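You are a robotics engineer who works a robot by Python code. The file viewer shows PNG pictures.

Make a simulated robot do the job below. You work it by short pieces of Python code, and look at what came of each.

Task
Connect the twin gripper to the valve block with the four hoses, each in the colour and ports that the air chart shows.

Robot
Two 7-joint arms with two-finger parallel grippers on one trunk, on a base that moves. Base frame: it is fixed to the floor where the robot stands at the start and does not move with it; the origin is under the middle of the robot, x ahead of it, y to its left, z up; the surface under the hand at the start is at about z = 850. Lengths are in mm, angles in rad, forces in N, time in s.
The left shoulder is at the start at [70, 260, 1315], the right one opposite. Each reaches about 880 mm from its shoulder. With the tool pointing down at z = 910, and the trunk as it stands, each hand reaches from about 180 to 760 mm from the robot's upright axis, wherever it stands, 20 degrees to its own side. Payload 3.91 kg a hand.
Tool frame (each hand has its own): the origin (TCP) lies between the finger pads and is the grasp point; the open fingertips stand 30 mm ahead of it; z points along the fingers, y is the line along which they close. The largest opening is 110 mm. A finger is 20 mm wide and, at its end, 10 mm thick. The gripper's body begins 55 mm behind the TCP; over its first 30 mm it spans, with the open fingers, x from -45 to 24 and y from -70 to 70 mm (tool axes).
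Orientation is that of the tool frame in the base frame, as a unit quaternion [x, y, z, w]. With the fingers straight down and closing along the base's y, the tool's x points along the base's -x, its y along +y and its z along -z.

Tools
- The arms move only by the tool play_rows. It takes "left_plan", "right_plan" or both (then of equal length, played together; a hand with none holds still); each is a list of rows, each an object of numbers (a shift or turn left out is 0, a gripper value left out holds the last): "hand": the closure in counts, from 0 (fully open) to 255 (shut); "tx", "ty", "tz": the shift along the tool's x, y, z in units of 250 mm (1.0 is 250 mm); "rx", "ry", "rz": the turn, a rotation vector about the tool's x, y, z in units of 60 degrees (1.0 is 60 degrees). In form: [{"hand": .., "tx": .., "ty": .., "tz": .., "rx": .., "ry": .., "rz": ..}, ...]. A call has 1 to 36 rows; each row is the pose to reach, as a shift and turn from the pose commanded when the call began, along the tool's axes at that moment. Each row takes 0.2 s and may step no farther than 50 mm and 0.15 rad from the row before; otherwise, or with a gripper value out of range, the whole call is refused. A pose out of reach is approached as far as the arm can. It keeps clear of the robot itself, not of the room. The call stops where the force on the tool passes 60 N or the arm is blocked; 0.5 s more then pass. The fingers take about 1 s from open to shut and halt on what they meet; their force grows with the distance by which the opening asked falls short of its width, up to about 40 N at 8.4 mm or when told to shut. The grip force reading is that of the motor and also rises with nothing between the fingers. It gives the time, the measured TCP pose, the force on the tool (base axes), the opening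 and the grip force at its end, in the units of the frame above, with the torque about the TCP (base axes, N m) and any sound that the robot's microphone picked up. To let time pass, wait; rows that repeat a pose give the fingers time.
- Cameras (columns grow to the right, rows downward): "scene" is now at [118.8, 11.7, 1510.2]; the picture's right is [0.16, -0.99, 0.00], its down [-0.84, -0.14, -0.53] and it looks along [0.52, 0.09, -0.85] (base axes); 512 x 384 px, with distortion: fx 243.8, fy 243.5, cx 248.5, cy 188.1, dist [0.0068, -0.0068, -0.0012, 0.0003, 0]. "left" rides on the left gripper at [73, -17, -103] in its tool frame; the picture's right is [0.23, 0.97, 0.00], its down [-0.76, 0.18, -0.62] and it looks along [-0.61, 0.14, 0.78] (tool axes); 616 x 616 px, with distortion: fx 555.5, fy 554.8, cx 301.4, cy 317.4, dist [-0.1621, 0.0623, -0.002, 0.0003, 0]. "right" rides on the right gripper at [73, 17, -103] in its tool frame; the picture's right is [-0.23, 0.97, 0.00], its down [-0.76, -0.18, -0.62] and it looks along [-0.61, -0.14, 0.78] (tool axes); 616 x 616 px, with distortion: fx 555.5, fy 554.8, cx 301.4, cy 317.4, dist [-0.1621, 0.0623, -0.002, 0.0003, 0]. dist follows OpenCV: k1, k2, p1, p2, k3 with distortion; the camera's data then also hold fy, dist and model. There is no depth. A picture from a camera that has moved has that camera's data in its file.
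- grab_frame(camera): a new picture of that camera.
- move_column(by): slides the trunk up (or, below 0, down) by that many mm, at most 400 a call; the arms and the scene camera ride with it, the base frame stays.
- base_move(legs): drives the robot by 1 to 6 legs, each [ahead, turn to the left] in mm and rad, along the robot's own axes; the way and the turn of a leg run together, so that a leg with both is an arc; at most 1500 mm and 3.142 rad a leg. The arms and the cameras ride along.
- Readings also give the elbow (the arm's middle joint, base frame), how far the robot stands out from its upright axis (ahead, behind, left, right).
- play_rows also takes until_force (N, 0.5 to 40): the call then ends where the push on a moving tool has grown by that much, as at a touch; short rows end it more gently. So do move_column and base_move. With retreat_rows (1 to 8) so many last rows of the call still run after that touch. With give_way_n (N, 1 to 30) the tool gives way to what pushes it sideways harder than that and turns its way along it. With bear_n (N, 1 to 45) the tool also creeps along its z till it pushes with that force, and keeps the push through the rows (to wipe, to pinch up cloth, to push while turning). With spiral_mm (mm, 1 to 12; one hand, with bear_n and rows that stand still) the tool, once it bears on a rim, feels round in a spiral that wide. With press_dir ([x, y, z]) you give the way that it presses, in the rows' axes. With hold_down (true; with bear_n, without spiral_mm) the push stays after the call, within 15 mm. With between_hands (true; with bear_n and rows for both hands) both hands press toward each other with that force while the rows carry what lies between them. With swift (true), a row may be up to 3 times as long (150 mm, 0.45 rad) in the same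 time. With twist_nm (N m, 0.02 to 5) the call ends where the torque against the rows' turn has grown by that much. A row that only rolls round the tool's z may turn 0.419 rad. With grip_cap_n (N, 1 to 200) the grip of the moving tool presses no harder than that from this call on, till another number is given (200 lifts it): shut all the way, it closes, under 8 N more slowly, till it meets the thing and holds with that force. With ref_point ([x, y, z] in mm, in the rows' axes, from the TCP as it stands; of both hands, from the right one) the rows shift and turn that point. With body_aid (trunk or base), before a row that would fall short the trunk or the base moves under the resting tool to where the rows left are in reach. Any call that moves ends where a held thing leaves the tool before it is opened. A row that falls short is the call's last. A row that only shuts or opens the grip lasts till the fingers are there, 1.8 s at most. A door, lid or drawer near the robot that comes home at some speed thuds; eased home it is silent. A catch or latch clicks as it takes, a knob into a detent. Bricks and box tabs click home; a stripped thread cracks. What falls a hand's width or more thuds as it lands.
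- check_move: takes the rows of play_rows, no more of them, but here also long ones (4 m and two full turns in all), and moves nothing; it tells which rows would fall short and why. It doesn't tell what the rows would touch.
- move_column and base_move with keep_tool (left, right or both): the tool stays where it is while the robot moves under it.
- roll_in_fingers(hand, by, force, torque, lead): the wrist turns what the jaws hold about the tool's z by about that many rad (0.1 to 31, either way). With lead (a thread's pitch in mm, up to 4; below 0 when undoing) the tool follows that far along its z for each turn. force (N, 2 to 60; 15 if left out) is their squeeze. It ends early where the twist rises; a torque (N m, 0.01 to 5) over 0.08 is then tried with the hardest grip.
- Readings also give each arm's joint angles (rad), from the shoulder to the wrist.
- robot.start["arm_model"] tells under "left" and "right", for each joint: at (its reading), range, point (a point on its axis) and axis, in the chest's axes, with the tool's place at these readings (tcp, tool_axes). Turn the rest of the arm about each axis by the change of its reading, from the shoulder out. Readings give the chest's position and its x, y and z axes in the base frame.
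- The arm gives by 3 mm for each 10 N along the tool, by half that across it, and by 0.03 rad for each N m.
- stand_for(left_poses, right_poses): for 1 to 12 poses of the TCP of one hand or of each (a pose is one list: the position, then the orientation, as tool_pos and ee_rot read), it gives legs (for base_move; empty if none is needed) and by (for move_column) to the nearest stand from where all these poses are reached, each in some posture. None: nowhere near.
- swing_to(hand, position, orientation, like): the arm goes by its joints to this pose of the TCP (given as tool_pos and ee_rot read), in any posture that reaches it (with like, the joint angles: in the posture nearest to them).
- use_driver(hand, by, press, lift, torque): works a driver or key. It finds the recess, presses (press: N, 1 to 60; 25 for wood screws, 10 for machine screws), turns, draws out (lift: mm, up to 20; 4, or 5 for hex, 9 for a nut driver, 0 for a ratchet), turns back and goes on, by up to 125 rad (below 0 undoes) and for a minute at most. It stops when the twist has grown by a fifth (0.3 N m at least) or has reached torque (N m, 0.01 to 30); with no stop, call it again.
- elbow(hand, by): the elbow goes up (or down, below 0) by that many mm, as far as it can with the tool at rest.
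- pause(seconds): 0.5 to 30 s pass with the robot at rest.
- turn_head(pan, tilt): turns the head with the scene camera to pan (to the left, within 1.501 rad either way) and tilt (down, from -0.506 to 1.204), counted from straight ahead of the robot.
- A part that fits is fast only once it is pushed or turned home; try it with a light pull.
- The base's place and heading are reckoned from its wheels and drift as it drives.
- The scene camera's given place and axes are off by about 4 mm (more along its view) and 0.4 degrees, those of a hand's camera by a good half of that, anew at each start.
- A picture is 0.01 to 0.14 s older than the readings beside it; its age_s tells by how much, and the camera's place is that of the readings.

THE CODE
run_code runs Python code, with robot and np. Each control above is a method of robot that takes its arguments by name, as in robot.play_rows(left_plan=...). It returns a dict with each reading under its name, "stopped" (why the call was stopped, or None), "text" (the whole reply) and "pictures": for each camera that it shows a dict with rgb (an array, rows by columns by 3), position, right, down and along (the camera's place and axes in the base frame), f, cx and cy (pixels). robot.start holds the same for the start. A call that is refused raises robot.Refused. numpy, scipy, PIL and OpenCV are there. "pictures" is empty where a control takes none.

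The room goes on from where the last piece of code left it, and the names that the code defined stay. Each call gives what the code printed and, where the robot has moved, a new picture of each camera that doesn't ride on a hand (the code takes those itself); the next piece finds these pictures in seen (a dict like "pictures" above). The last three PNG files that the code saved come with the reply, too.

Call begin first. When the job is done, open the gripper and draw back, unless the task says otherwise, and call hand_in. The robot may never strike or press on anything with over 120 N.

Request:
begin()

```text
The code runs in /workdir/runs/start0.
clock: 0.0
left_tool_pos: [522.2, 356.9, 1227.7]
left_ee_rot: [0.0, 1.0, 0.0, 0.0]
left_force: [-0.3, -0.6, 0.3]
left_ft_torque: [0.01, 0.02, 0.02]
left_finger_gap: 109.8
left_gripper_force: 0.0
left_joint angles: [-0.695, 2.555, 0.637, 1.752, -1.094, 0.621, 2.548]
left_elbow: [295.3, 452.5, 1548.8]
right_tool_pos: [316.9, -9.7, 1172.2]
right_ee_rot: [0.0, 1.0, 0.001, -0.001]
right_force: [0.0, -1.2, 0.3]
right_ft_torque: [-0.02, -0.01, 0.0]
right_finger_gap: 109.9
right_gripper_force: 0.0
right_joint angles: [1.918, -0.016, -1.414, 2.248, -1.461, 0.363, -2.4]
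right_elbow: [424.6, -223.6, 1449.8]
trunk travel left (down, up): [-825.0, 115.0]
robot x, y, heading: [2.0, 4.1, -0.004]
stands out: [576.0, 284.0, 537.0, 323.0]
chest position: [0.7, 0.2, 1314.7]
chest axes: [[1.0, 0.0, -0.0002], [0.0, 1.0, -0.0002], [0.0002, 0.0002, 1.0]]
head pan, tilt: [0.166, 1.014]
at 0 s; pictures: scene
```

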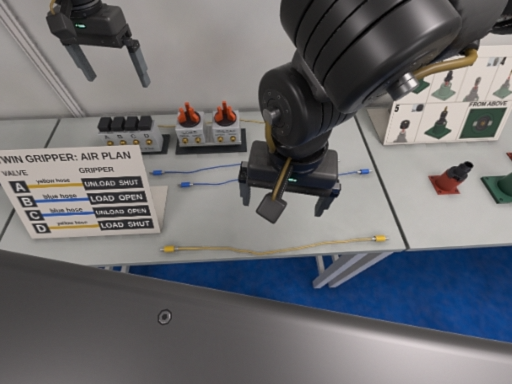

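```python
import cv2, json
from PIL import Image
print(robot.start.keys())
print(robot.start['text'])
print(robot.start['arm_model'])
def save(p,name,scale=1,crop=None):
    im=p['rgb']
    if crop is not None:
        x0,y0,x1,y1=crop; im=im[y0:y1,x0:x1]
    if scale!=1: im=cv2.resize(im,None,fx=scale,fy=scale,interpolation=cv2.INTER_CUBIC)
    Image.fromarray(im).save(name)
s=robot.grab_frame(camera='scene'); print(s['text'])
p=s['pictures']['scene']; print({k:v for k,v in p.items() if k!='rgb'})
save(p,'s.png',2.5)
l=robot.grab_frame(camera='left')['pictures']['left']; save(l,'l.png',1.5)
r=robot.grab_frame(camera='right')['pictures']['right']; save(r,'r.png',1.5)
print({k:v for k,v in l.items() if k!='rgb'})
```

```text
dict_keys(['stopped', 'text', 'clock', 'left_tool_pos', 'left_ee_rot', 'left_force', 'left_ft_torque', 'left_finger_gap', 'left_gripper_force', 'left_joint angles', 'left_elbow', 'right_tool_pos', 'right_ee_rot', 'right_force', 'right_ft_torque', 'right_finger_gap', 'right_gripper_force', 'right_joint angles', 'right_elbow', 'trunk travel left (down, up)', 'robot x, y, heading', 'stands out', 'chest position', 'chest axes', 'head pan, tilt', 'pictures', 'arm_model'])
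clock: 0.0
left_tool_pos: [522.2, 356.9, 1227.7]
left_ee_rot: [0.0, 1.0, 0.0, 0.0]
left_force: [-0.3, -0.6, 0.3]
left_ft_torque: [0.01, 0.02, 0.02]
left_finger_gap: 109.8
left_gripper_force: 0.0
left_joint angles: [-0.695, 2.555, 0.637, 1.752, -1.094, 0.621, 2.548]
left_elbow: [295.3, 452.5, 1548.8]
right_tool_pos: [316.9, -9.7, 1172.2]
right_ee_rot: [0.0, 1.0, 0.001, -0.001]
right_force: [0.0, -1.2, 0.3]
right_ft_torque: [-0.02, -0.01, 0.0]
right_finger_gap: 109.9
right_gripper_force: 0.0
right_joint angles: [1.918, -0.016, -1.414, 2.248, -1.461, 0.363, -2.4]
right_elbow: [424.6, -223.6, 1449.8]
trunk travel left (down, up): [-825.0, 115.0]
robot x, y, heading: [2.0, 4.1, -0.004]
stands out: [576.0, 284.0, 537.0, 323.0]
chest position: [0.7, 0.2, 1314.7]
chest axes: [[1.0, 0.0, -0.0002], [0.0, 1.0, -0.0002], [0.0002, 0.0002, 1.0]]
head pan, tilt: [0.166, 1.014]
{'left': {'at': [-0.69464, 2.55516, 0.63739, 1.75266, -1.0945, 0.62204, 2.54905], 'range': [[-1.15192, 2.96706], [-0.40143, 2.56563], [-2.56563, 2.56563], [0.03491, 2.51327], [-1.46608, 1.46608], [-2.00713, 2.00713], [-3.00197, 3.00197]], 'point': [[69.8, 187.6, 0.1], [69.8, 259.9, 0.1], [130.3, 322.8, 72.8], [297.2, 453.9, 234.2], [484.7, 331.7, 165.8], [522.2, 356.9, 102.8], [522.1, 356.9, 47.8]], 'axis': [[0.0, -1.0, -0.0002], [0.7684, 0.0001, -0.6399], [-0.533, -0.5533, -0.6401], [0.1727, 0.6695, -0.7225], [-0.674, -0.4546, -0.5823], [-0.5592, 0.829, 0.0001], [0.0004, 0.0002, 1.0]], 'slides': [False, False, False, False, False, False, False], 'tcp': [522.1, 356.9, -87.2], 'tool_axes': [[-1.0, -0.0008, 0.0004], [-0.0008, 1.0, -0.0002], [-0.0004, -0.0002, -1.0]]}, 'right': {'at': [1.91864, -0.01518, -1.41407, 2.24868, -1.45997, 0.36216, -2.4007], 'range': [[-1.15192, 2.96706], [-0.40143, 2.56563], [-2.56563, 2.56563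], [0.03491, 2.51327], [-1.46608, 1.46608], [-2.00713, 2.00713], [-3.00197, 3.00197]], 'point': [[69.8, -188.0, 0.1], [69.8, -260.4, 0.0], [176.5, -258.6, 38.8], [423.4, -224.0, 133.5], [295.8, -28.1, 120.5], [316.1, -9.6, 48.0], [316.1, -9.6, -7.0]], 'axis': [[0.0, -1.0, -0.0002], [0.341, 0.0001, -0.9401], [0.9399, 0.0151, 0.341], [-0.3346, -0.1563, 0.9293], [0.6899, 0.6311, 0.3546], [-0.675, 0.7378, 0.0], [0.0001, 0.0002, -1.0]], 'slides': [False, False, False, False, False, False, False], 'tcp': [316.1, -9.5, -142.0], 'tool_axes': [[-1.0, -0.0001, -0.0001], [-0.0001, 1.0, 0.0002], [0.0001, 0.0002, -1.0]]}}
taken
{'position': array([ 118.8,   11.7, 1510.2]), 'right': array([ 1.646e-01, -9.864e-01,  1.000e-04]), 'down': array([-0.8373, -0.1398, -0.5286]), 'along': array([ 0.5214,  0.0869, -0.8489]), 'f': 243.8, 'cx': 248.5, 'cy': 188.1, 'fy': 243.5, 'dist': array([ 0.0068, -0.0068, -0.0012,  0.0003,  0.    ]), 'model': 'radial', 'age_s': 0.032}
{'position': array([ 449.8,  341.8, 1330.1]), 'right': array([-0.2281,  0.9737, -0.0019]), 'down': array([0.7613, 0.1796, 0.623 ]), 'along': array([ 0.6069,  0.1406, -0.7822]), 'f': 555.5, 'cx': 301.4, 'cy': 317.4, 'fy': 554.8, 'dist': array([-0.1621,  0.0623, -0.002 ,  0.0003,  0.    ]), 'model': 'radial', 'age_s': 0.026}
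at 0 s; pictures: s.png, l.png, r.png
```

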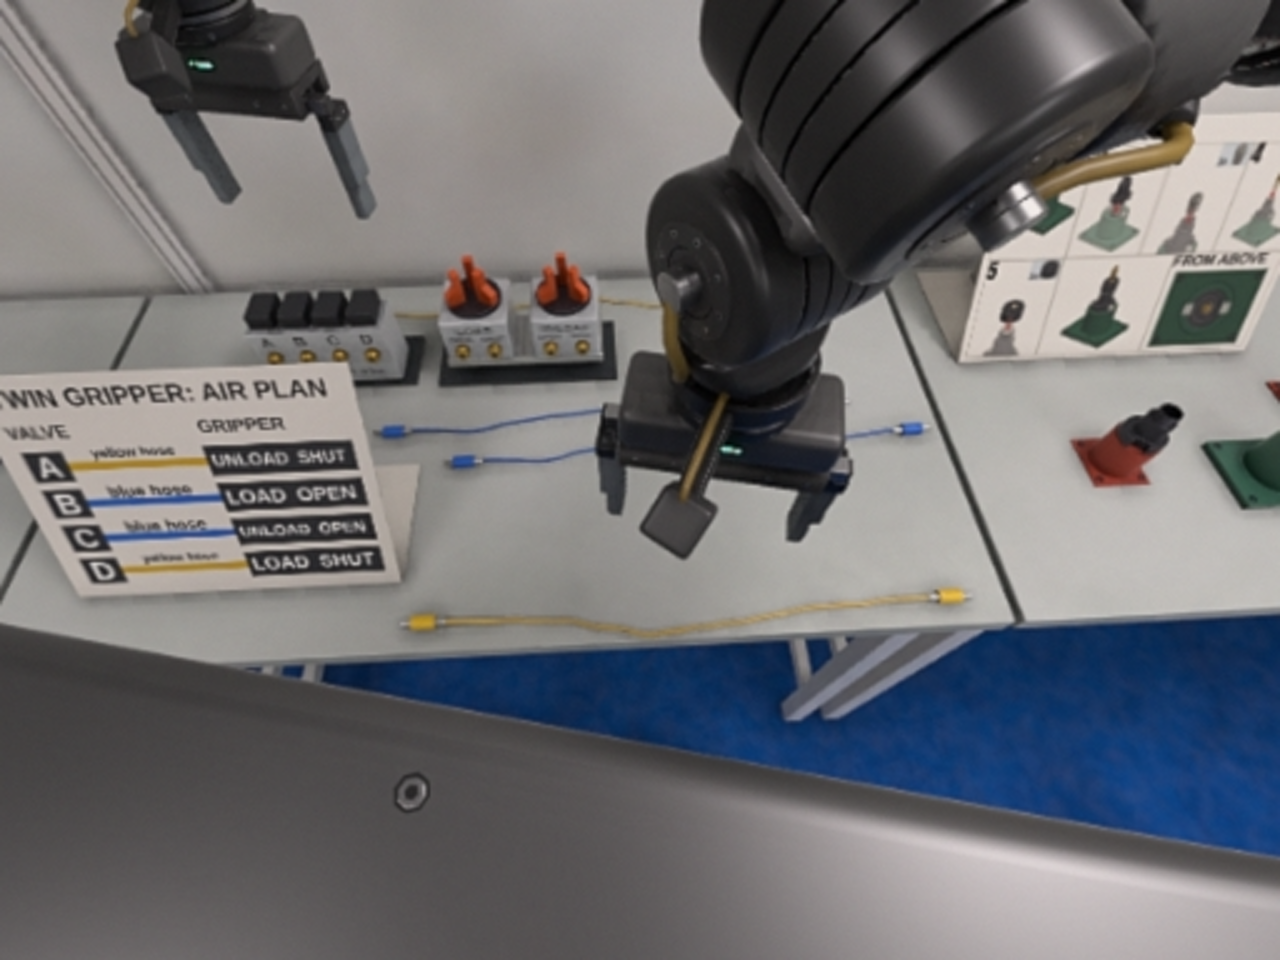

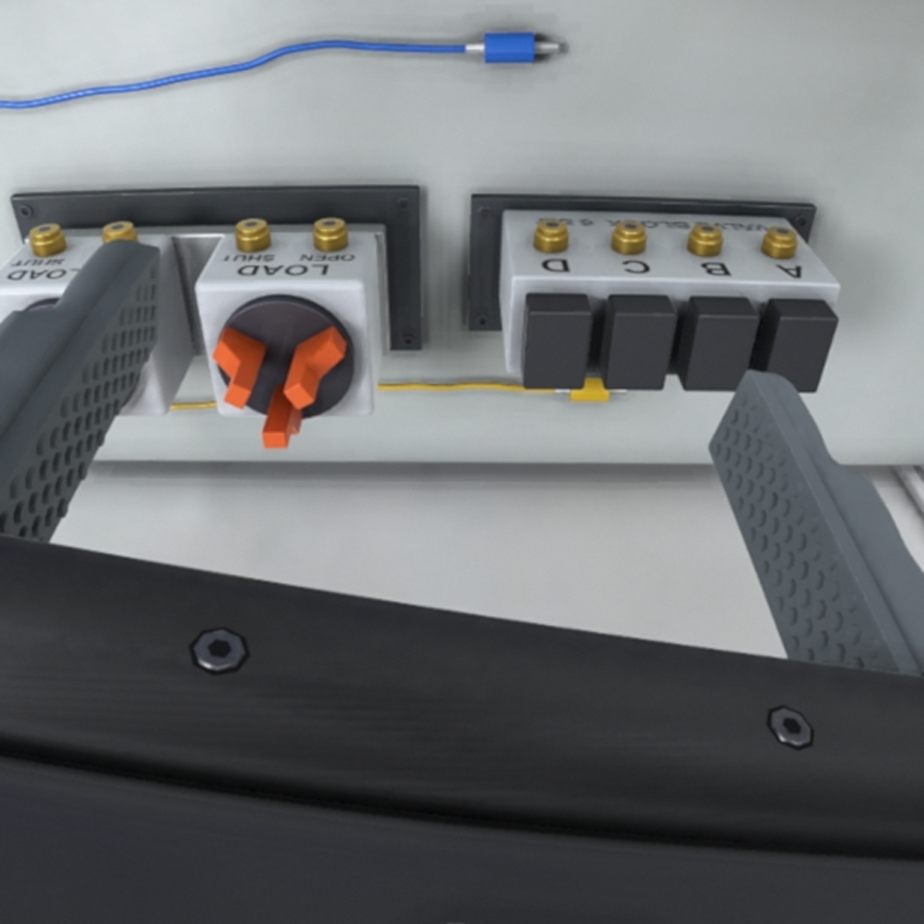

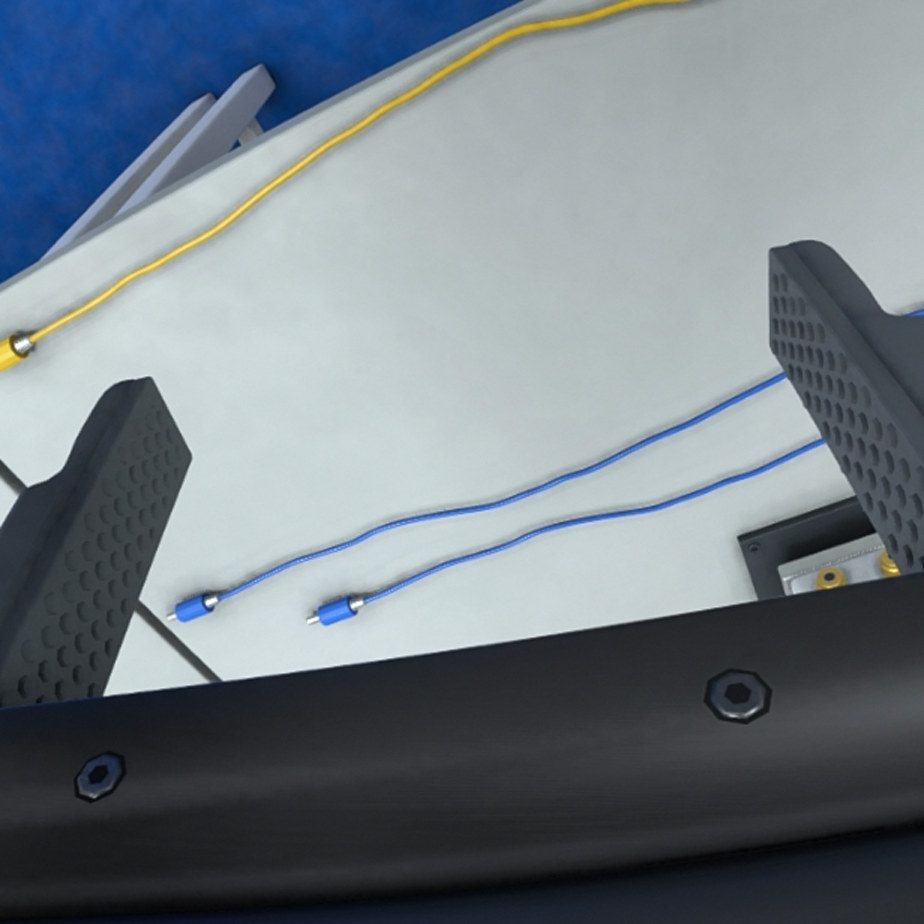

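```python
from scipy.spatial.transform import Rotation as Rot
np.set_printoptions(precision=2,suppress=True,linewidth=150)
def Kd(p):
    return np.array([[p['f'],0,p['cx']],[0,p['fy'],p['cy']],[0,0,1]]),np.array(p['dist'],float)
def CR(p):
    M=np.array([p['right'],p['down'],p['along']]).T
    u,_,vt=np.linalg.svd(M); return u@vt
def ray(p,uv):
    K,d=Kd(p)
    x=cv2.undistortPointsIter(np.array([[uv]],float),K,d,None,None,(cv2.TERM_CRITERIA_COUNT|cv2.TERM_CRITERIA_EPS,50,1e-9))[0,0]
    v=CR(p)@np.array([x[0],x[1],1]); return np.array(p['position'],float),v/np.linalg.norm(v)
def onz(p,uv,z):
    o,v=ray(p,uv); return o+v*(z-o[2])/v[2]
def proj(p,P):
    K,d=Kd(p); P=np.atleast_2d(np.array(P,float))
    Q=(P-p['position'])@CR(p)
    return cv2.projectPoints(Q,np.zeros(3),np.zeros(3),K,d)[0][:,0].squeeze()
def tri(obs):
    A=np.zeros((3,3));b=np.zeros(3)
    for p,uv in obs:
        o,v=ray(p,uv);M=np.eye(3)-np.outer(v,v);A+=M;b+=M@o
    X=np.linalg.solve(A,b)
    return X,[np.round(proj(p,X)-np.array(uv),1).tolist() for p,uv in obs]
s0=p;l0=l;r0=r
S=lambda u,v:((u+.5)/2.5-.5,(v+.5)/2.5-.5)
L=lambda u,v:((u+.5)/1.5-.5,(v+.5)/1.5-.5)
for n,a,b in [('A',(276,357),(781,238)),('B',(307,356),(707,236)),('C',(340,355),(630,234)),('D',(372,354),(551,232)),('LO',(463,352),(331,230)),('LS',(495,350),(252,230)),('UO',(550,348),(119,232)),('US',(583,347),(45,236)),('blue1',(392,432),(510,47))]:
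    print(n,*tri([(s0,S(*a)),(l0,L(*b))]))
for n,a in [('y1 L',(422,622)),('y1 R',(950,597)),('b1 L',(392,432)),('b2 L',(462,461)),('b2 R',(910,429)),('chart FL',(78,597)),('chart FR',(402,581)),('chart BR',(420,464)),('table front',(600,648)),('table back',(400,287))]:
    print(n,onz(s0,S(*a),855))
print(onz(l0,L(590,390),857),onz(l0,L(590,464),850))
print(onz(r0,L(190,609),857),onz(r0,L(335,611),857))
save(s0,'s.png',6,(0,90,260,250))
```

```text
A [573.47 541.77 923.41] [[-1.6, 0.3], [-6.1, 1.8]]
B [583.67 504.86 920.51] [[-1.4, 0.5], [-5.2, 2.2]]
C [594.63 466.22 916.84] [[-1.4, 0.6], [-5.3, 2.8]]
D [604.33 426.44 915.17] [[-1.2, 0.7], [-4.7, 3.0]]
LO [633.64 313.98 906.68] [[-0.9, 1.0], [-4.0, 3.9]]
LS [642.33 272.37 908.16] [[-0.9, 1.1], [-4.0, 4.2]]
UO [657.77 200.72 908.58] [[-0.7, 1.0], [-3.2, 3.9]]
US [669.21 158.21 906.26] [[-0.6, 1.0], [-2.8, 3.6]]
blue1 [528.65 388.72 855.93] [[-0.6, 0.4], [-2.5, 1.6]]
y1 L [292.31 262.97 855.  ]
y1 R [ 417.2  -311.04  855.  ]
b1 L [530.94 387.69 855.  ]
b2 L [502.34 283.1  855.  ]
b2 R [ 648.14 -285.63  855.  ]
chart FL [255.62 652.97 855.  ]
chart FR [334.24 301.39 855.  ]
chart BR [489.09 334.49 855.  ]
table front [296.45  65.2  855.  ]
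table back [797.18 475.17 855.  ]
[723.14 500.14 857.  ] [788.01 523.39 850.  ]
[ 647.82 -288.74  857.  ] [ 672.94 -181.37  857.  ]
at 0 s; pictures: s.png
```

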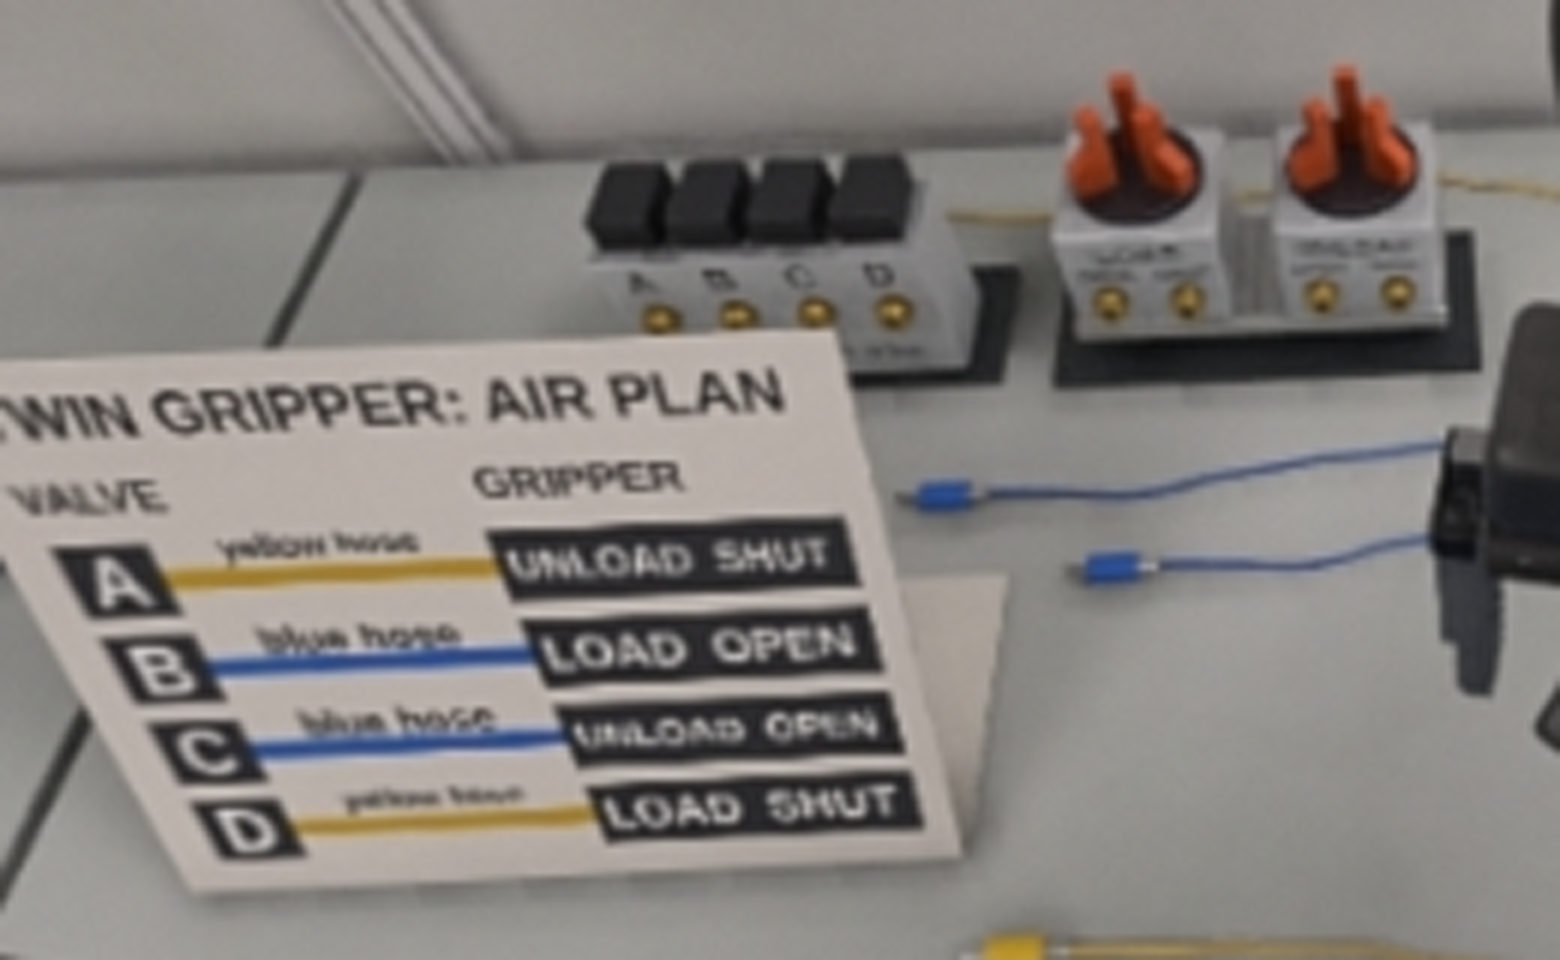

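```python
ST={'last':robot.start}
def upd(r):
    if 'left_tool_pos' in r: ST['last']=r
    return r
def pose(h):
    r=ST['last']; return np.array(r[h+'_tool_pos'],float),Rot.from_quat(r[h+'_ee_rot']).as_matrix()
def brief(r,h):
    print(f"[{r.get('clock')}] {h} stop={r['stopped']} pos={r[h+'_tool_pos']} F={r[h+'_force']} T={r[h+'_ft_torque']} gap={r[h+'_finger_gap']} gf={r[h+'_gripper_force']} q={r[h+'_joint angles']}")
def mkrows(h,wps,step=40,astep=0.12,grip=None,start=None):
    p0,R0=pose(h) if start is None else start
    rows=[];pc,Rc=p0,R0
    for P,R in wps:
        P=pc if P is None else np.array(P,float); R=Rc if R is None else R
        rv=Rot.from_matrix(Rc.T@R).as_rotvec()
        n=max(1,int(np.ceil(max(np.linalg.norm(P-pc)/step,np.linalg.norm(rv)/astep))))
        for i in range(1,n+1):
            Pi=pc+(P-pc)*i/n; Ri=Rc@Rot.from_rotvec(rv*i/n).as_matrix()
            t=R0.T@(Pi-p0)/250; w=Rot.from_matrix(R0.T@Ri).as_rotvec()/(np.pi/3)
            row=dict(tx=float(t[0]),ty=float(t[1]),tz=float(t[2]),rx=float(w[0]),ry=float(w[1]),rz=float(w[2]))
            if grip is not None: row['hand']=grip
            rows.append(row)
        pc,Rc=P,R
    return rows
def path(h,wps,step=40,astep=0.12,grip=None,quiet=False,**kw):
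    rows=mkrows(h,wps,step,astep,grip)
    assert len(rows)<=36,len(rows)
    r=upd(robot.play_rows(**{h+'_plan':rows},**kw))
    if not quiet or r['stopped']: brief(r,h)
    P=[w[0] for w in wps if w[0] is not None]; Rr=[w[1] for w in wps if w[1] is not None]
    p,R=pose(h)
    e=np.linalg.norm(p-P[-1]) if P else 0; ea=np.linalg.norm(Rot.from_matrix(R.T@Rr[-1]).as_rotvec()) if Rr else 0
    if (e>3 or ea>0.02) and not kw.get('until_force'): print('  OFF',round(e,1),round(ea,3)); print(r['text'][:400])
    return r
def goto(h,P=None,R=None,**kw): return path(h,[(P,R)],**kw)
def check(h,wps,start=None):
    rows=mkrows(h,wps,step=60,astep=0.2)
    if len(rows)>36: rows=mkrows(h,wps,step=150,astep=0.5)
    r=robot.check_move(**{h+'_plan':rows}); print(len(rows),r['text'])
    return r
def grab(c):
    return robot.grab_frame(camera=c)['pictures'][c]
RD=np.array([[-1,0,0],[0,1,0],[0,0,-1.]])
def Rz(a): return Rot.from_euler('z',a).as_matrix()
def Ry(a): return Rot.from_euler('y',a).as_matrix()
def Rx(a): return Rot.from_euler('x',a).as_matrix()
def tool(yaw,pitch=0,roll=0):
    # yaw: heading of tool -x ; pitch>0: fingers tilt toward heading
    return Rz(yaw)@Rx(roll)@Ry(-pitch)@RD
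print(tool(0,0.5))
check('right',[((450,-200,1172),tool(0.23))])
goto('right',(450,-200,1172),tool(0.23))
r1=grab('right'); save(r1,'r.png',1.5)
s1=grab('scene'); save(s1,'s.png',2.5)
print(ST['last']['text'])
```

```text
[[-0.88  0.    0.48]
 [ 0.    1.    0.  ]
 [-0.48  0.   -0.88]]
4 right hand would fall short: row 3, 4 (row 3: joint 7 at its end (1 is at the shoulder); short by 15.0 mm and 0.017 rad; another posture of the arm reaches the last pose; with body_aid the robot looks for a place from which the rows are in reach)
[1.9] right stop=None pos=[407.6, -139.2, 1173.2] F=[0.4, -0.1, 0.1] T=[0.03, -0.03, 0.02] gap=109.9 gf=0.1 q=[2.26, 0.33, -2.037, 2.231, -1.004, 0.384, -3.014]
  OFF 74.1 0.068
clock: 1.9
left_tool_pos: [523.2, 356.9, 1227.8]
left_ee_rot: [0.0, 1.0, 0.0, -0.001]
left_force: [0.1, -0.2, 0.8]
left_ft_torque: [0.01, -0.01, -0.03]
left_finger_gap: 109.8
left_gripper_force: 0.1
left_joint angles: [-0.696, 2.555, 0.637, 1.752, -1.094, 0.621, 2.548]
left_elbow: [297.8, 451.8, 1551.5]
right_tool_pos: [407.6, -139.2, 1173.2]
right_ee_rot: [-0.081, 0.997, -0.001, 0.0]
right_force:
clock: 1.9
left_tool_pos: [523.2, 356.9, 1227.8]
left_ee_rot: [0.0, 1.0, 0.0, -0.001]
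left_force: [0.1, -0.2, 0.8]
left_ft_torque: [0.01, -0.01, -0.03]
left_finger_gap: 109.8
left_gripper_force: 0.1
left_joint angles: [-0.696, 2.555, 0.637, 1.752, -1.094, 0.621, 2.548]
left_elbow: [297.8, 451.8, 1551.5]
right_tool_pos: [407.6, -139.2, 1173.2]
right_ee_rot: [-0.081, 0.997, -0.001, 0.0]
right_force: [0.4, -0.1, 0.1]
right_ft_torque: [0.03, -0.03, 0.02]
right_finger_gap: 109.9
right_gripper_force: 0.1
right_joint angles: [2.26, 0.33, -2.037, 2.231, -1.004, 0.384, -3.014]
right_elbow: [359.5, -355.7, 1540.1]
right hand out of reach, approached as far as the arm can: row 5 (row 5: joint 7 at its end (1 is at the shoulder); short by 36.0 mm and 0.035 rad)
right joints allow a turn about the tool's z of: [5.934, 0.0]
trunk travel left (down, up): [-825.0, 115.0]
robot x, y, heading: [2.0, 4.1, -0.004]
stands out: [576.0, 284.0, 537.0, 433.0]
chest position: [1.0, -0.5, 1316.1]
chest axes: [[1.0, -0.0001, -0.0001], [0.0001, 1.0, 0.0004], [0.0001, -0.0004, 1.0]]
head pan, tilt: [0.166, 1.014]
at 2 s; pictures: scene, r.png, s.png
```

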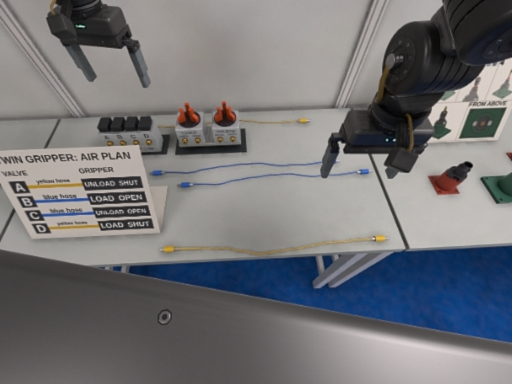

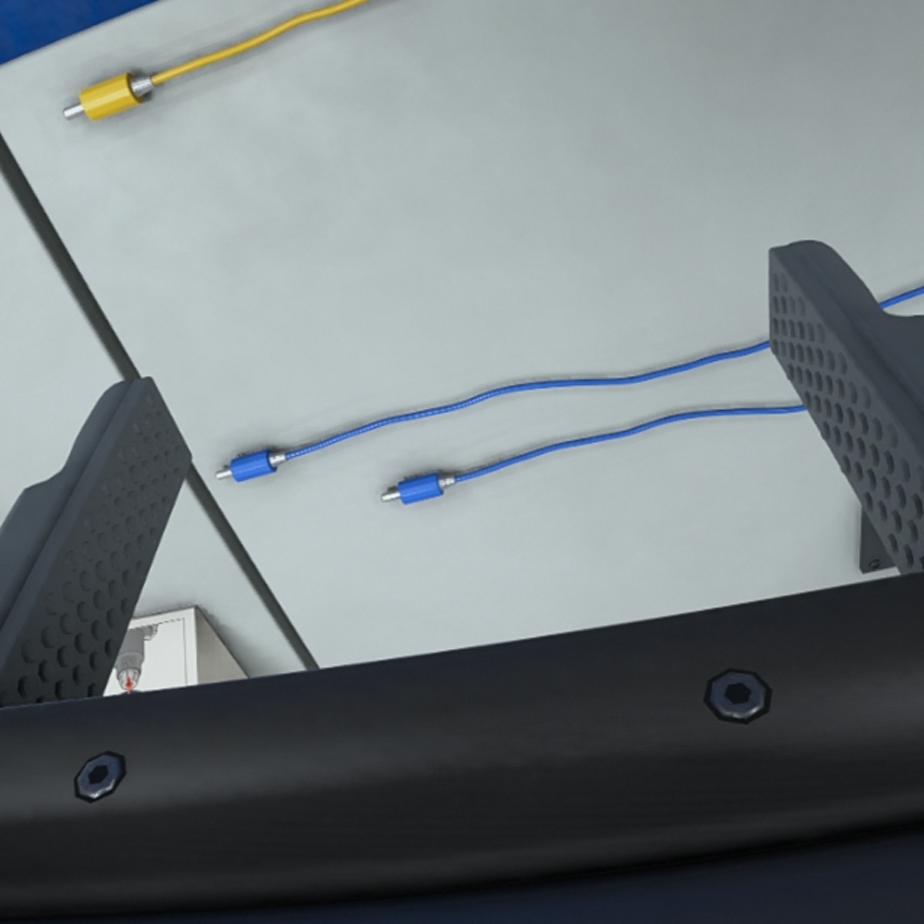

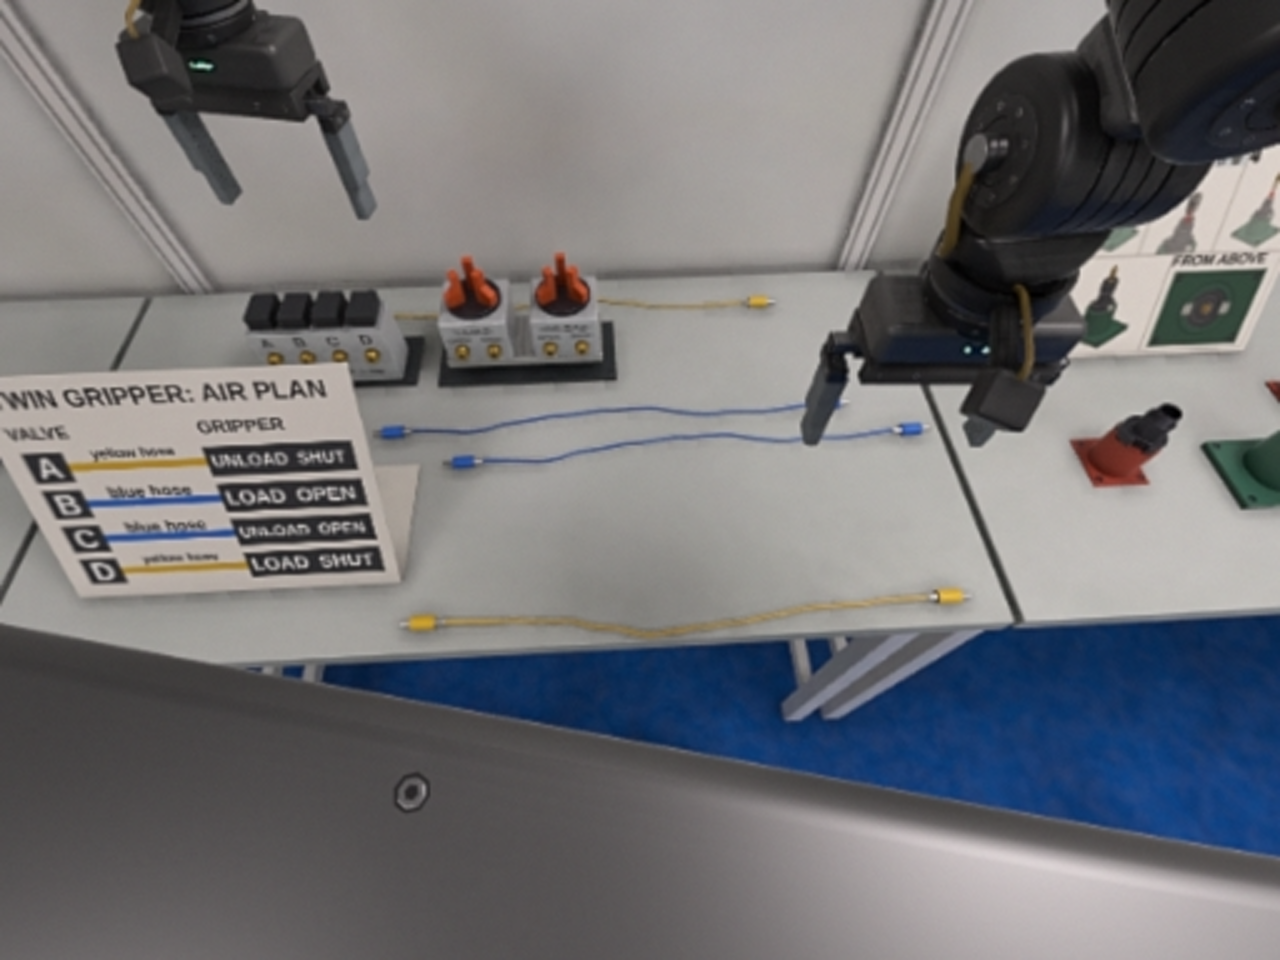

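```python
from scipy.optimize import least_squares
AM=robot.start['arm_model']
def chest():
    r=ST['last']; return np.array(r['chest position']),np.array(r['chest axes']).T
def fk(h,q,full=False,ch=None):
    m=AM[h];T=np.eye(4);pts=[]
    for i in range(7):
        a=np.array(m['axis'][i]);a/=np.linalg.norm(a);p=np.array(m['point'][i])
        pts.append(T[:3,:3]@p+T[:3,3])
        R=Rot.from_rotvec(a*(q[i]-m['at'][i])).as_matrix();Ti=np.eye(4);Ti[:3,:3]=R;Ti[:3,3]=p-R@p;T=T@Ti
    P=T[:3,:3]@np.array(m['tcp'])+T[:3,3];R=T[:3,:3]@np.array(m['tool_axes']).T
    c,C=chest() if ch is None else ch
    if full: return C@P+c,C@R,np.array(pts)@C.T+c
    return C@P+c,C@R
def qnow(h): return np.array(ST['last'][h+'_joint angles'])
def ik(h,P,R,q0,ch=None,w=0.0,marg=0.03):
    rg=np.array(AM[h]['range']);lo=rg[:,0]+marg;hi=rg[:,1]-marg;mid=rg.mean(1);hw=(rg[:,1]-rg[:,0])/2
    def f(q):
        p,r=fk(h,q,ch=ch)
        return np.r_[p-P,300*Rot.from_matrix(r.T@R).as_rotvec(),0.3*(q-q0),w*((q-mid)/hw)**4]
    s=least_squares(f,np.clip(q0,lo+1e-3,hi-1e-3),bounds=(lo,hi),max_nfev=60)
    return s.x,np.linalg.norm(s.fun[:6])
def margin(h,q):
    rg=np.array(AM[h]['range']);return np.minimum(q-rg[:,0],rg[:,1]-q).min()
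def iks(h,P,R,n=20,ch=None,seed=0):
    rng=np.random.default_rng(seed);rg=np.array(AM[h]['range']);out=[]
    for i in range(n):
        q,e=ik(h,P,R,rng.uniform(rg[:,0],rg[:,1]),ch,w=2.0)
        q,e=ik(h,P,R,q,ch,w=2.0)
        if e<1 and all(np.linalg.norm(q-o)>0.5 for o in out): out.append(q)
    out.sort(key=lambda q:-margin(h,q))
    for q in out: print('  ',q,round(margin(h,q),2),'elbow',fk(h,q,True,ch)[2][3].round())
    return out
for h in ['left','right']:
    print(fk(h,qnow(h))[0],pose(h)[0]); print(fk(h,np.zeros(7),True))
a=0.23
import time;t=time.time()
for nm,P in [('A',(560,540,950)),('US',(650,155,940))]:
    print(nm,'cam back'); iks('left',np.array(P),tool(a,0.25),10)
    print(nm,'cam front'); iks('left',np.array(P),tool(a,0.25)@Rz(np.pi),10)
print(time.time()-t)
print(onz(s1,S(761,302),857))
```

```text
[ 523.37  356.63 1228.4 ] [ 523.2  356.9 1227.8]
(array([ 71.07, 259.88, 438.41]), array([[-1.,  0.,  0.],
       [ 0.,  1.,  0.],
       [-0.,  0., -1.]]), array([[  70.82,  187.09, 1316.27],
       [  70.84,  259.39, 1316.3 ],
       [  70.82,  259.39, 1202.71],
       [ 101.96,  259.55,  937.91],
       [  70.99,  259.7 ,  705.94],
       [  70.95,  259.82,  628.41],
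       [  71.01,  259.79,  573.41]]))
[ 407.86 -139.74 1173.09] [ 407.6 -139.2 1173.2]
(array([  70.88, -260.12,  438.05]), array([[-1.,  0.,  0.],
       [ 0.,  1.,  0.],
       [-0.,  0., -1.]]), array([[  70.78, -188.51, 1316.12],
       [  70.69, -260.91, 1316.1 ],
       [  70.79, -260.75, 1202.55],
       [ 101.79, -260.58,  937.67],
       [  70.81, -260.42,  705.57],
       [  70.85, -260.31,  628.05],
       [  70.87, -260.28,  573.05]]))
A cam back
   [ 1.49  0.05  1.85  1.34  1.19 -0.25 -2.72] 0.28 elbow [ 445.  307. 1277.]
   [ 0.53  0.24  0.51  1.49  0.07 -1.83 -0.4 ] 0.18 elbow [ 278.  366. 1016.]
A cam front
   [ 1.42  1.06 -1.73  1.37 -1.05 -0.14 -1.04] 0.42 elbow [ 279.  575. 1280.]
   [ 0.69  0.18  0.93  1.36 -1.08 -1.9  -2.79] 0.11 elbow [ 319.  352. 1044.]
US cam back
   [ 0.66 -0.04 -0.41  1.32  0.44 -1.76  0.19] 0.25 elbow [ 325.  233. 1036.]
US cam front
   [ 1.51  0.2  -1.94  1.18 -1.11 -0.14 -0.34] 0.36 elbow [ 446.  307. 1283.]
   [ 0.68 -0.1  -0.04  1.27 -0.76 -1.77 -2.09] 0.24 elbow [ 331.  219. 1043.]
6.05599308013916
[854.98 -81.08 857.  ]
at 2 s; pictures: none, as the robot has not moved
```

```python
for z in [950,975,1000,1025,1050]: print(z,onz(s0,S(348,363),z))
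print('orange',*tri([(s0,S(467,260)),(l0,L(276,440))]))
print('solenoid D back right',*tri([(s0,S(378,290)),(l0,L(524,388))]))
print('solenoid D front right',*tri([(s0,S(377,318)),(l0,L(525,307))]))
print(onz(s0,S(348,363),1000))
check('left',[((560,400,1130),tool(0.1)),((540,480,1130),tool(0.1))])
check('left',[((600,250,1130),tool(0.1))])
```

```text
950 [560.47 422.91 950.  ]
975 [540.76 404.56 975.  ]
1000 [ 521.05  386.21 1000.  ]
1025 [ 501.34  367.86 1025.  ]
1050 [ 481.63  349.5  1050.  ]
orange [709.6  309.77 995.72] [[-0.4, 0.7], [-1.8, 2.6]]
solenoid D back right [674.93 429.41 959.06] [[-1.0, 0.8], [-4.0, 3.4]]
solenoid D front right [632.85 417.65 951.85] [[-1.2, 0.9], [-5.0, 3.7]]
[ 521.05  386.21 1000.  ]
4 every row is in reach
3 left hand would fall short: row 2, 3 (row 2: joint 1, 2, 5 at its end (1 is at the shoulder); short by 14.0 mm and 0.017 rad; another posture of the arm reaches the last pose; with body_aid the robot looks for a place from which the rows are in reach)
at 2 s; pictures: scene
```

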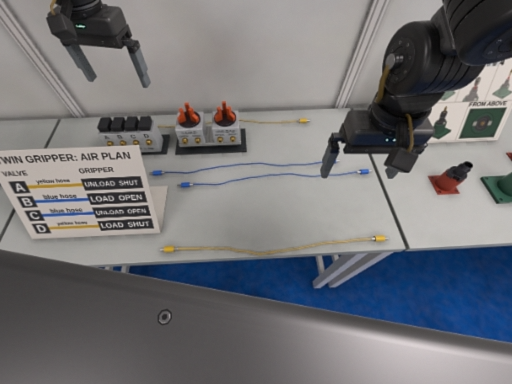

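```python
p,R=pose('right')
wp=[(None,R@Rz(1.5)),((430,-139,1172),R@Rz(3.0))]
check('right',wp)
path('right',wp,astep=0.14)
r2=grab('right'); save(r2,'r.png',1.5)
```

```text
16 every row is in reach
[6.7] right stop=None pos=[429.5, -140.1, 1173.2] F=[-0.9, 0.1, 0.6] T=[-0.03, 0.0, -0.01] gap=109.9 gf=0.0 q=[2.204, 0.346, -1.986, 2.149, -1.093, 0.4, -0.093]
at 7 s; pictures: scene, r.png
```

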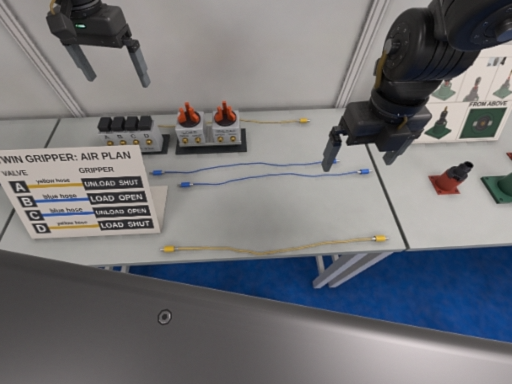

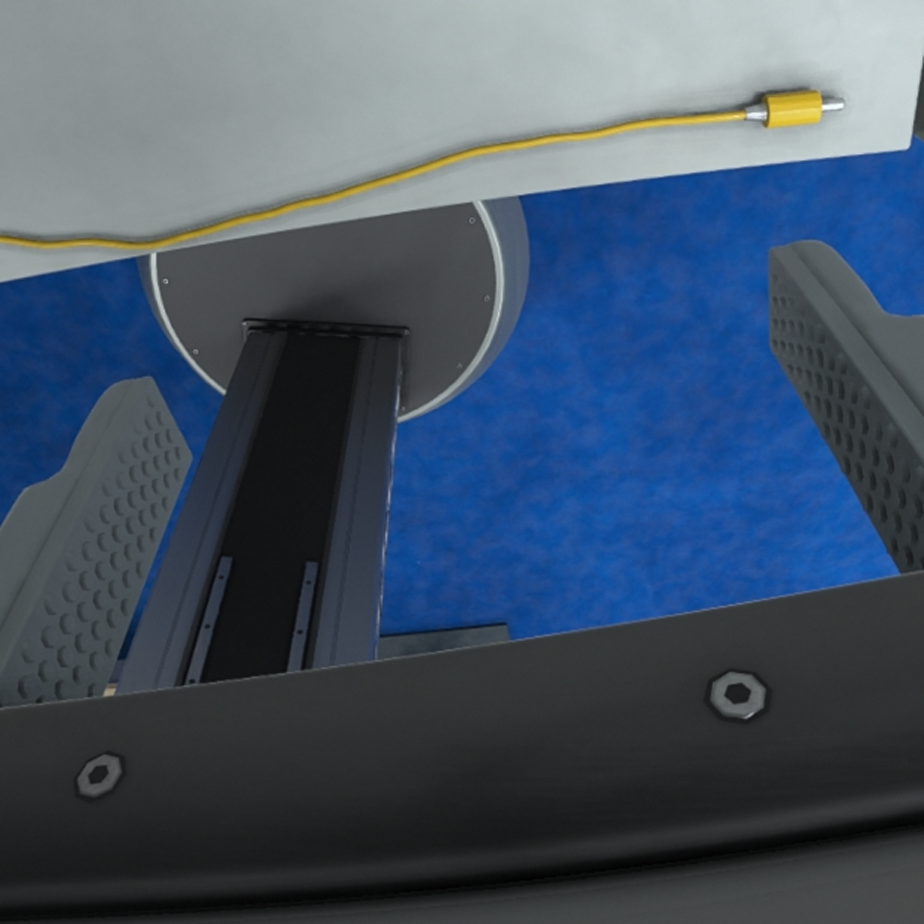

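```python
print(onz(s1,S(793,718),0),onz(s1,S(828,716),0),onz(s1,S(308,680),0))
goto('left',(590,420,1130),tool(0.1))
l1=grab('left'); save(l1,'l1.png',1.5)
check('left',[((640,480,1130),tool(0.1,-0.35))])
```

```text
[ 442.31 -338.41    0.  ] [ 460.19 -418.81    0.  ] [337.41 813.66   0.  ]
[8.2] left stop=None pos=[589.9, 418.7, 1130.3] F=[-0.1, 0.5, -0.5] T=[0.01, -0.04, 0.02] gap=109.8 gf=0.1 q=[-1.007, 2.531, 0.653, 1.405, -1.072, 0.538, 2.386]
2 left hand would fall short: row 1, 2 (row 1: joint 1, 2 at its end (1 is at the shoulder); short by 21.0 mm and 0.087 rad; no clear posture reaches the last pose from here; it does with the base 100.0 mm ahead and 0.0 to the left; it does with the tool turned by [0.192, -0.157, -0.07] rad about the base axes; with body_aid the robot looks for a place from which the rows are in reach)
at 8 s; pictures: scene, l1.png
```

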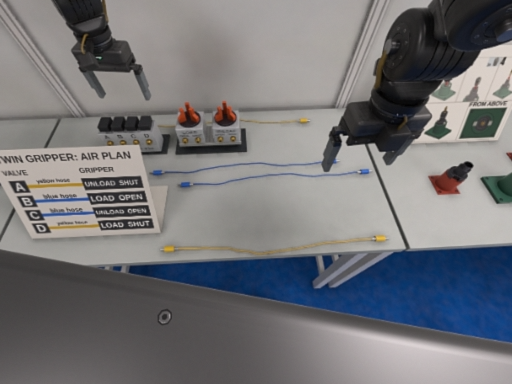

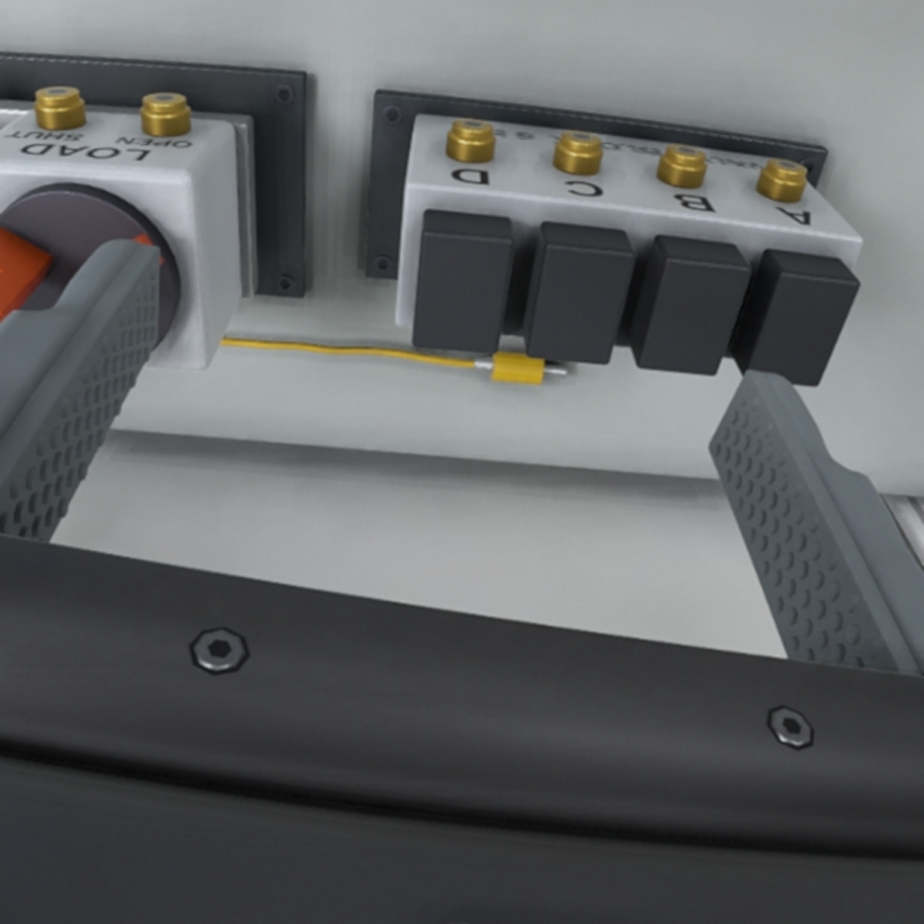

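```python
goto('left',(520,370,1250),tool(0.0))
r=upd(robot.base_move(legs=[[0,0.5],[150,0],[0,-0.27]])); print(r['text'])
r=upd(robot.turn_head(pan=0.1,tilt=1.1))
s2=grab('scene'); save(s2,'s.png',2.5)
```

```text
[10.2] left stop=None pos=[519.5, 370.6, 1250.7] F=[0.9, 0.0, -0.2] T=[-0.05, 0.05, 0.01] gap=109.8 gf=0.0 q=[-0.703, 2.506, 0.745, 1.7, -1.267, 0.628, 2.452]
clock: 14.7
left_tool_pos: [559.6, 550.8, 1250.1]
left_ee_rot: [-0.116, 0.993, 0.001, -0.002]
left_force: [-0.3, -0.1, 0.8]
left_ft_torque: [-0.02, 0.01, 0.02]
left_finger_gap: 109.8
left_gripper_force: 0.1
left_joint angles: [-0.703, 2.508, 0.745, 1.7, -1.265, 0.628, 2.452]
left_elbow: [318.7, 594.7, 1542.3]
right_tool_pos: [582.2, 33.4, 1175.0]
right_ee_rot: [0.966, 0.258, 0.001, 0.0]
right_force: [-0.2, -0.6, 0.7]
right_ft_torque: [0.0, -0.02, 0.01]
right_finger_gap: 109.9
right_gripper_force: 0.0
right_joint angles: [2.204, 0.346, -1.984, 2.152, -1.093, 0.396, -0.093]
right_elbow: [574.0, -197.1, 1522.0]
trunk travel left (down, up): [-825.0, 115.0]
robot x, y, heading: [135.3, 69.4, 0.227]
stands out: [575.0, 284.0, 552.0, 433.0]
chest position: [134.5, 74.7, 1315.3]
chest axes: [[0.9753, 0.2208, -0.0004], [-0.2208, 0.9753, -0.0007], [0.0003, 0.0008, 1.0]]
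head pan, tilt: [0.166, 1.014]
at 16 s; pictures: scene, s.png
```

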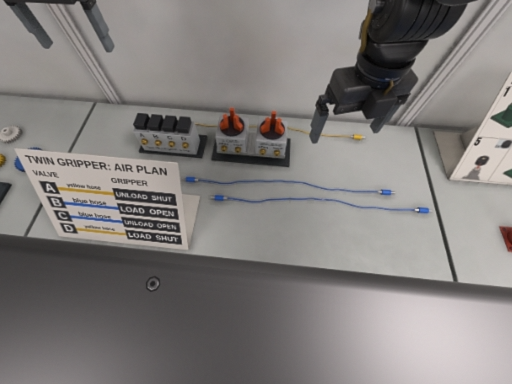

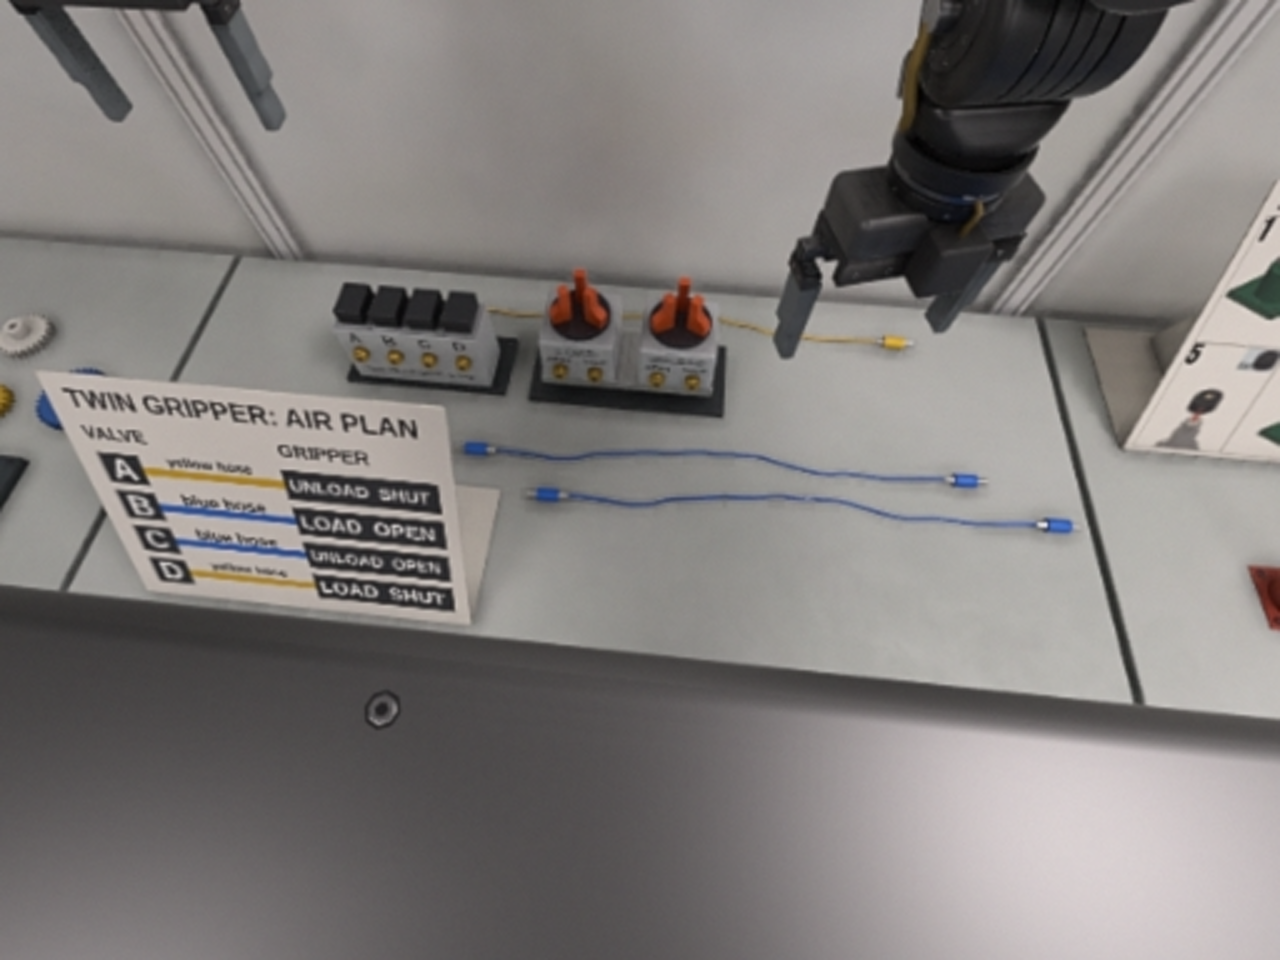

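```python
a=0.23; RT=Rz(a)
def W(u,v,z): return RT@np.array([u,v,z],float)
def TF(P): return np.array(P,float)@RT
def Rt(psi,tilt=0.0):
    # tool +x (camera side) heads to psi in table frame; tilt>0 fingers lean toward psi
    return tool(a+psi,tilt)@Rz(np.pi)
print(Rt(0,0.2))
def iks(h,P,R,n=12,ch=None,seed=0):
    rng=np.random.default_rng(seed);rg=np.array(AM[h]['range']);out=[]
    for i in range(n):
        q,e=ik(h,P,R,rng.uniform(rg[:,0],rg[:,1]),ch,w=2.0)
        q,e=ik(h,P,R,q,ch,w=2.0)
        if e<1 and all(np.linalg.norm(q-o)>0.5 for o in out): out.append(q)
    out.sort(key=lambda q:-margin(h,q))
    for q in out:
        pts=TF(fk(h,q,True,ch)[2]); print('  ',q,round(margin(h,q),2),'elbow',pts[3].round(),'j5',pts[4].round())
    return out
for nm,P,R in [('A',W(660,397,940),Rt(0)),('D',W(660,277,940),Rt(0)),('LO',W(660,161,930),Rt(0)),('b1L',W(605,257,880),Rt(np.pi/2)),('y1L',W(344,189,880),Rt(np.pi/2))]:
    print('left',nm); iks('left',P,R,8)
```

```text
[[ 0.95  0.23  0.19]
 [ 0.22 -0.97  0.05]
 [ 0.2   0.   -0.98]]
left A
   [ 1.58  0.78 -2.02  1.68 -1.13 -0.04 -0.67] 0.33 elbow [ 510.  546. 1307.] j5 [ 662.  399. 1207.]
   [ 1.7  -0.27  2.25  1.71  0.92  0.04  0.16] 0.13 elbow [ 590.  222. 1346.] j5 [ 657.  398. 1207.]
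left D
   [ 1.6   0.52 -2.04  1.73 -1.11 -0.05 -0.37] 0.35 elbow [ 563.  463. 1311.] j5 [ 664.  278. 1207.]
left LO
   [ 1.57  0.24 -2.04  1.62 -1.1  -0.02 -0.18] 0.36 elbow [ 595.  359. 1303.] j5 [ 662.  161. 1198.]
left b1L
   [ 1.43  0.51 -2.01  1.82 -1.1  -0.24  1.28] 0.36 elbow [ 560.  459. 1254.] j5 [ 623.  262. 1145.]
left y1L
   [ 1.33 -0.13 -2.42  2.48 -1.21 -0.78  2.58] 0.03 elbow [ 576.  229. 1204.] j5 [ 374.  143. 1125.]
at 16 s; pictures: none, as the robot has not moved
```

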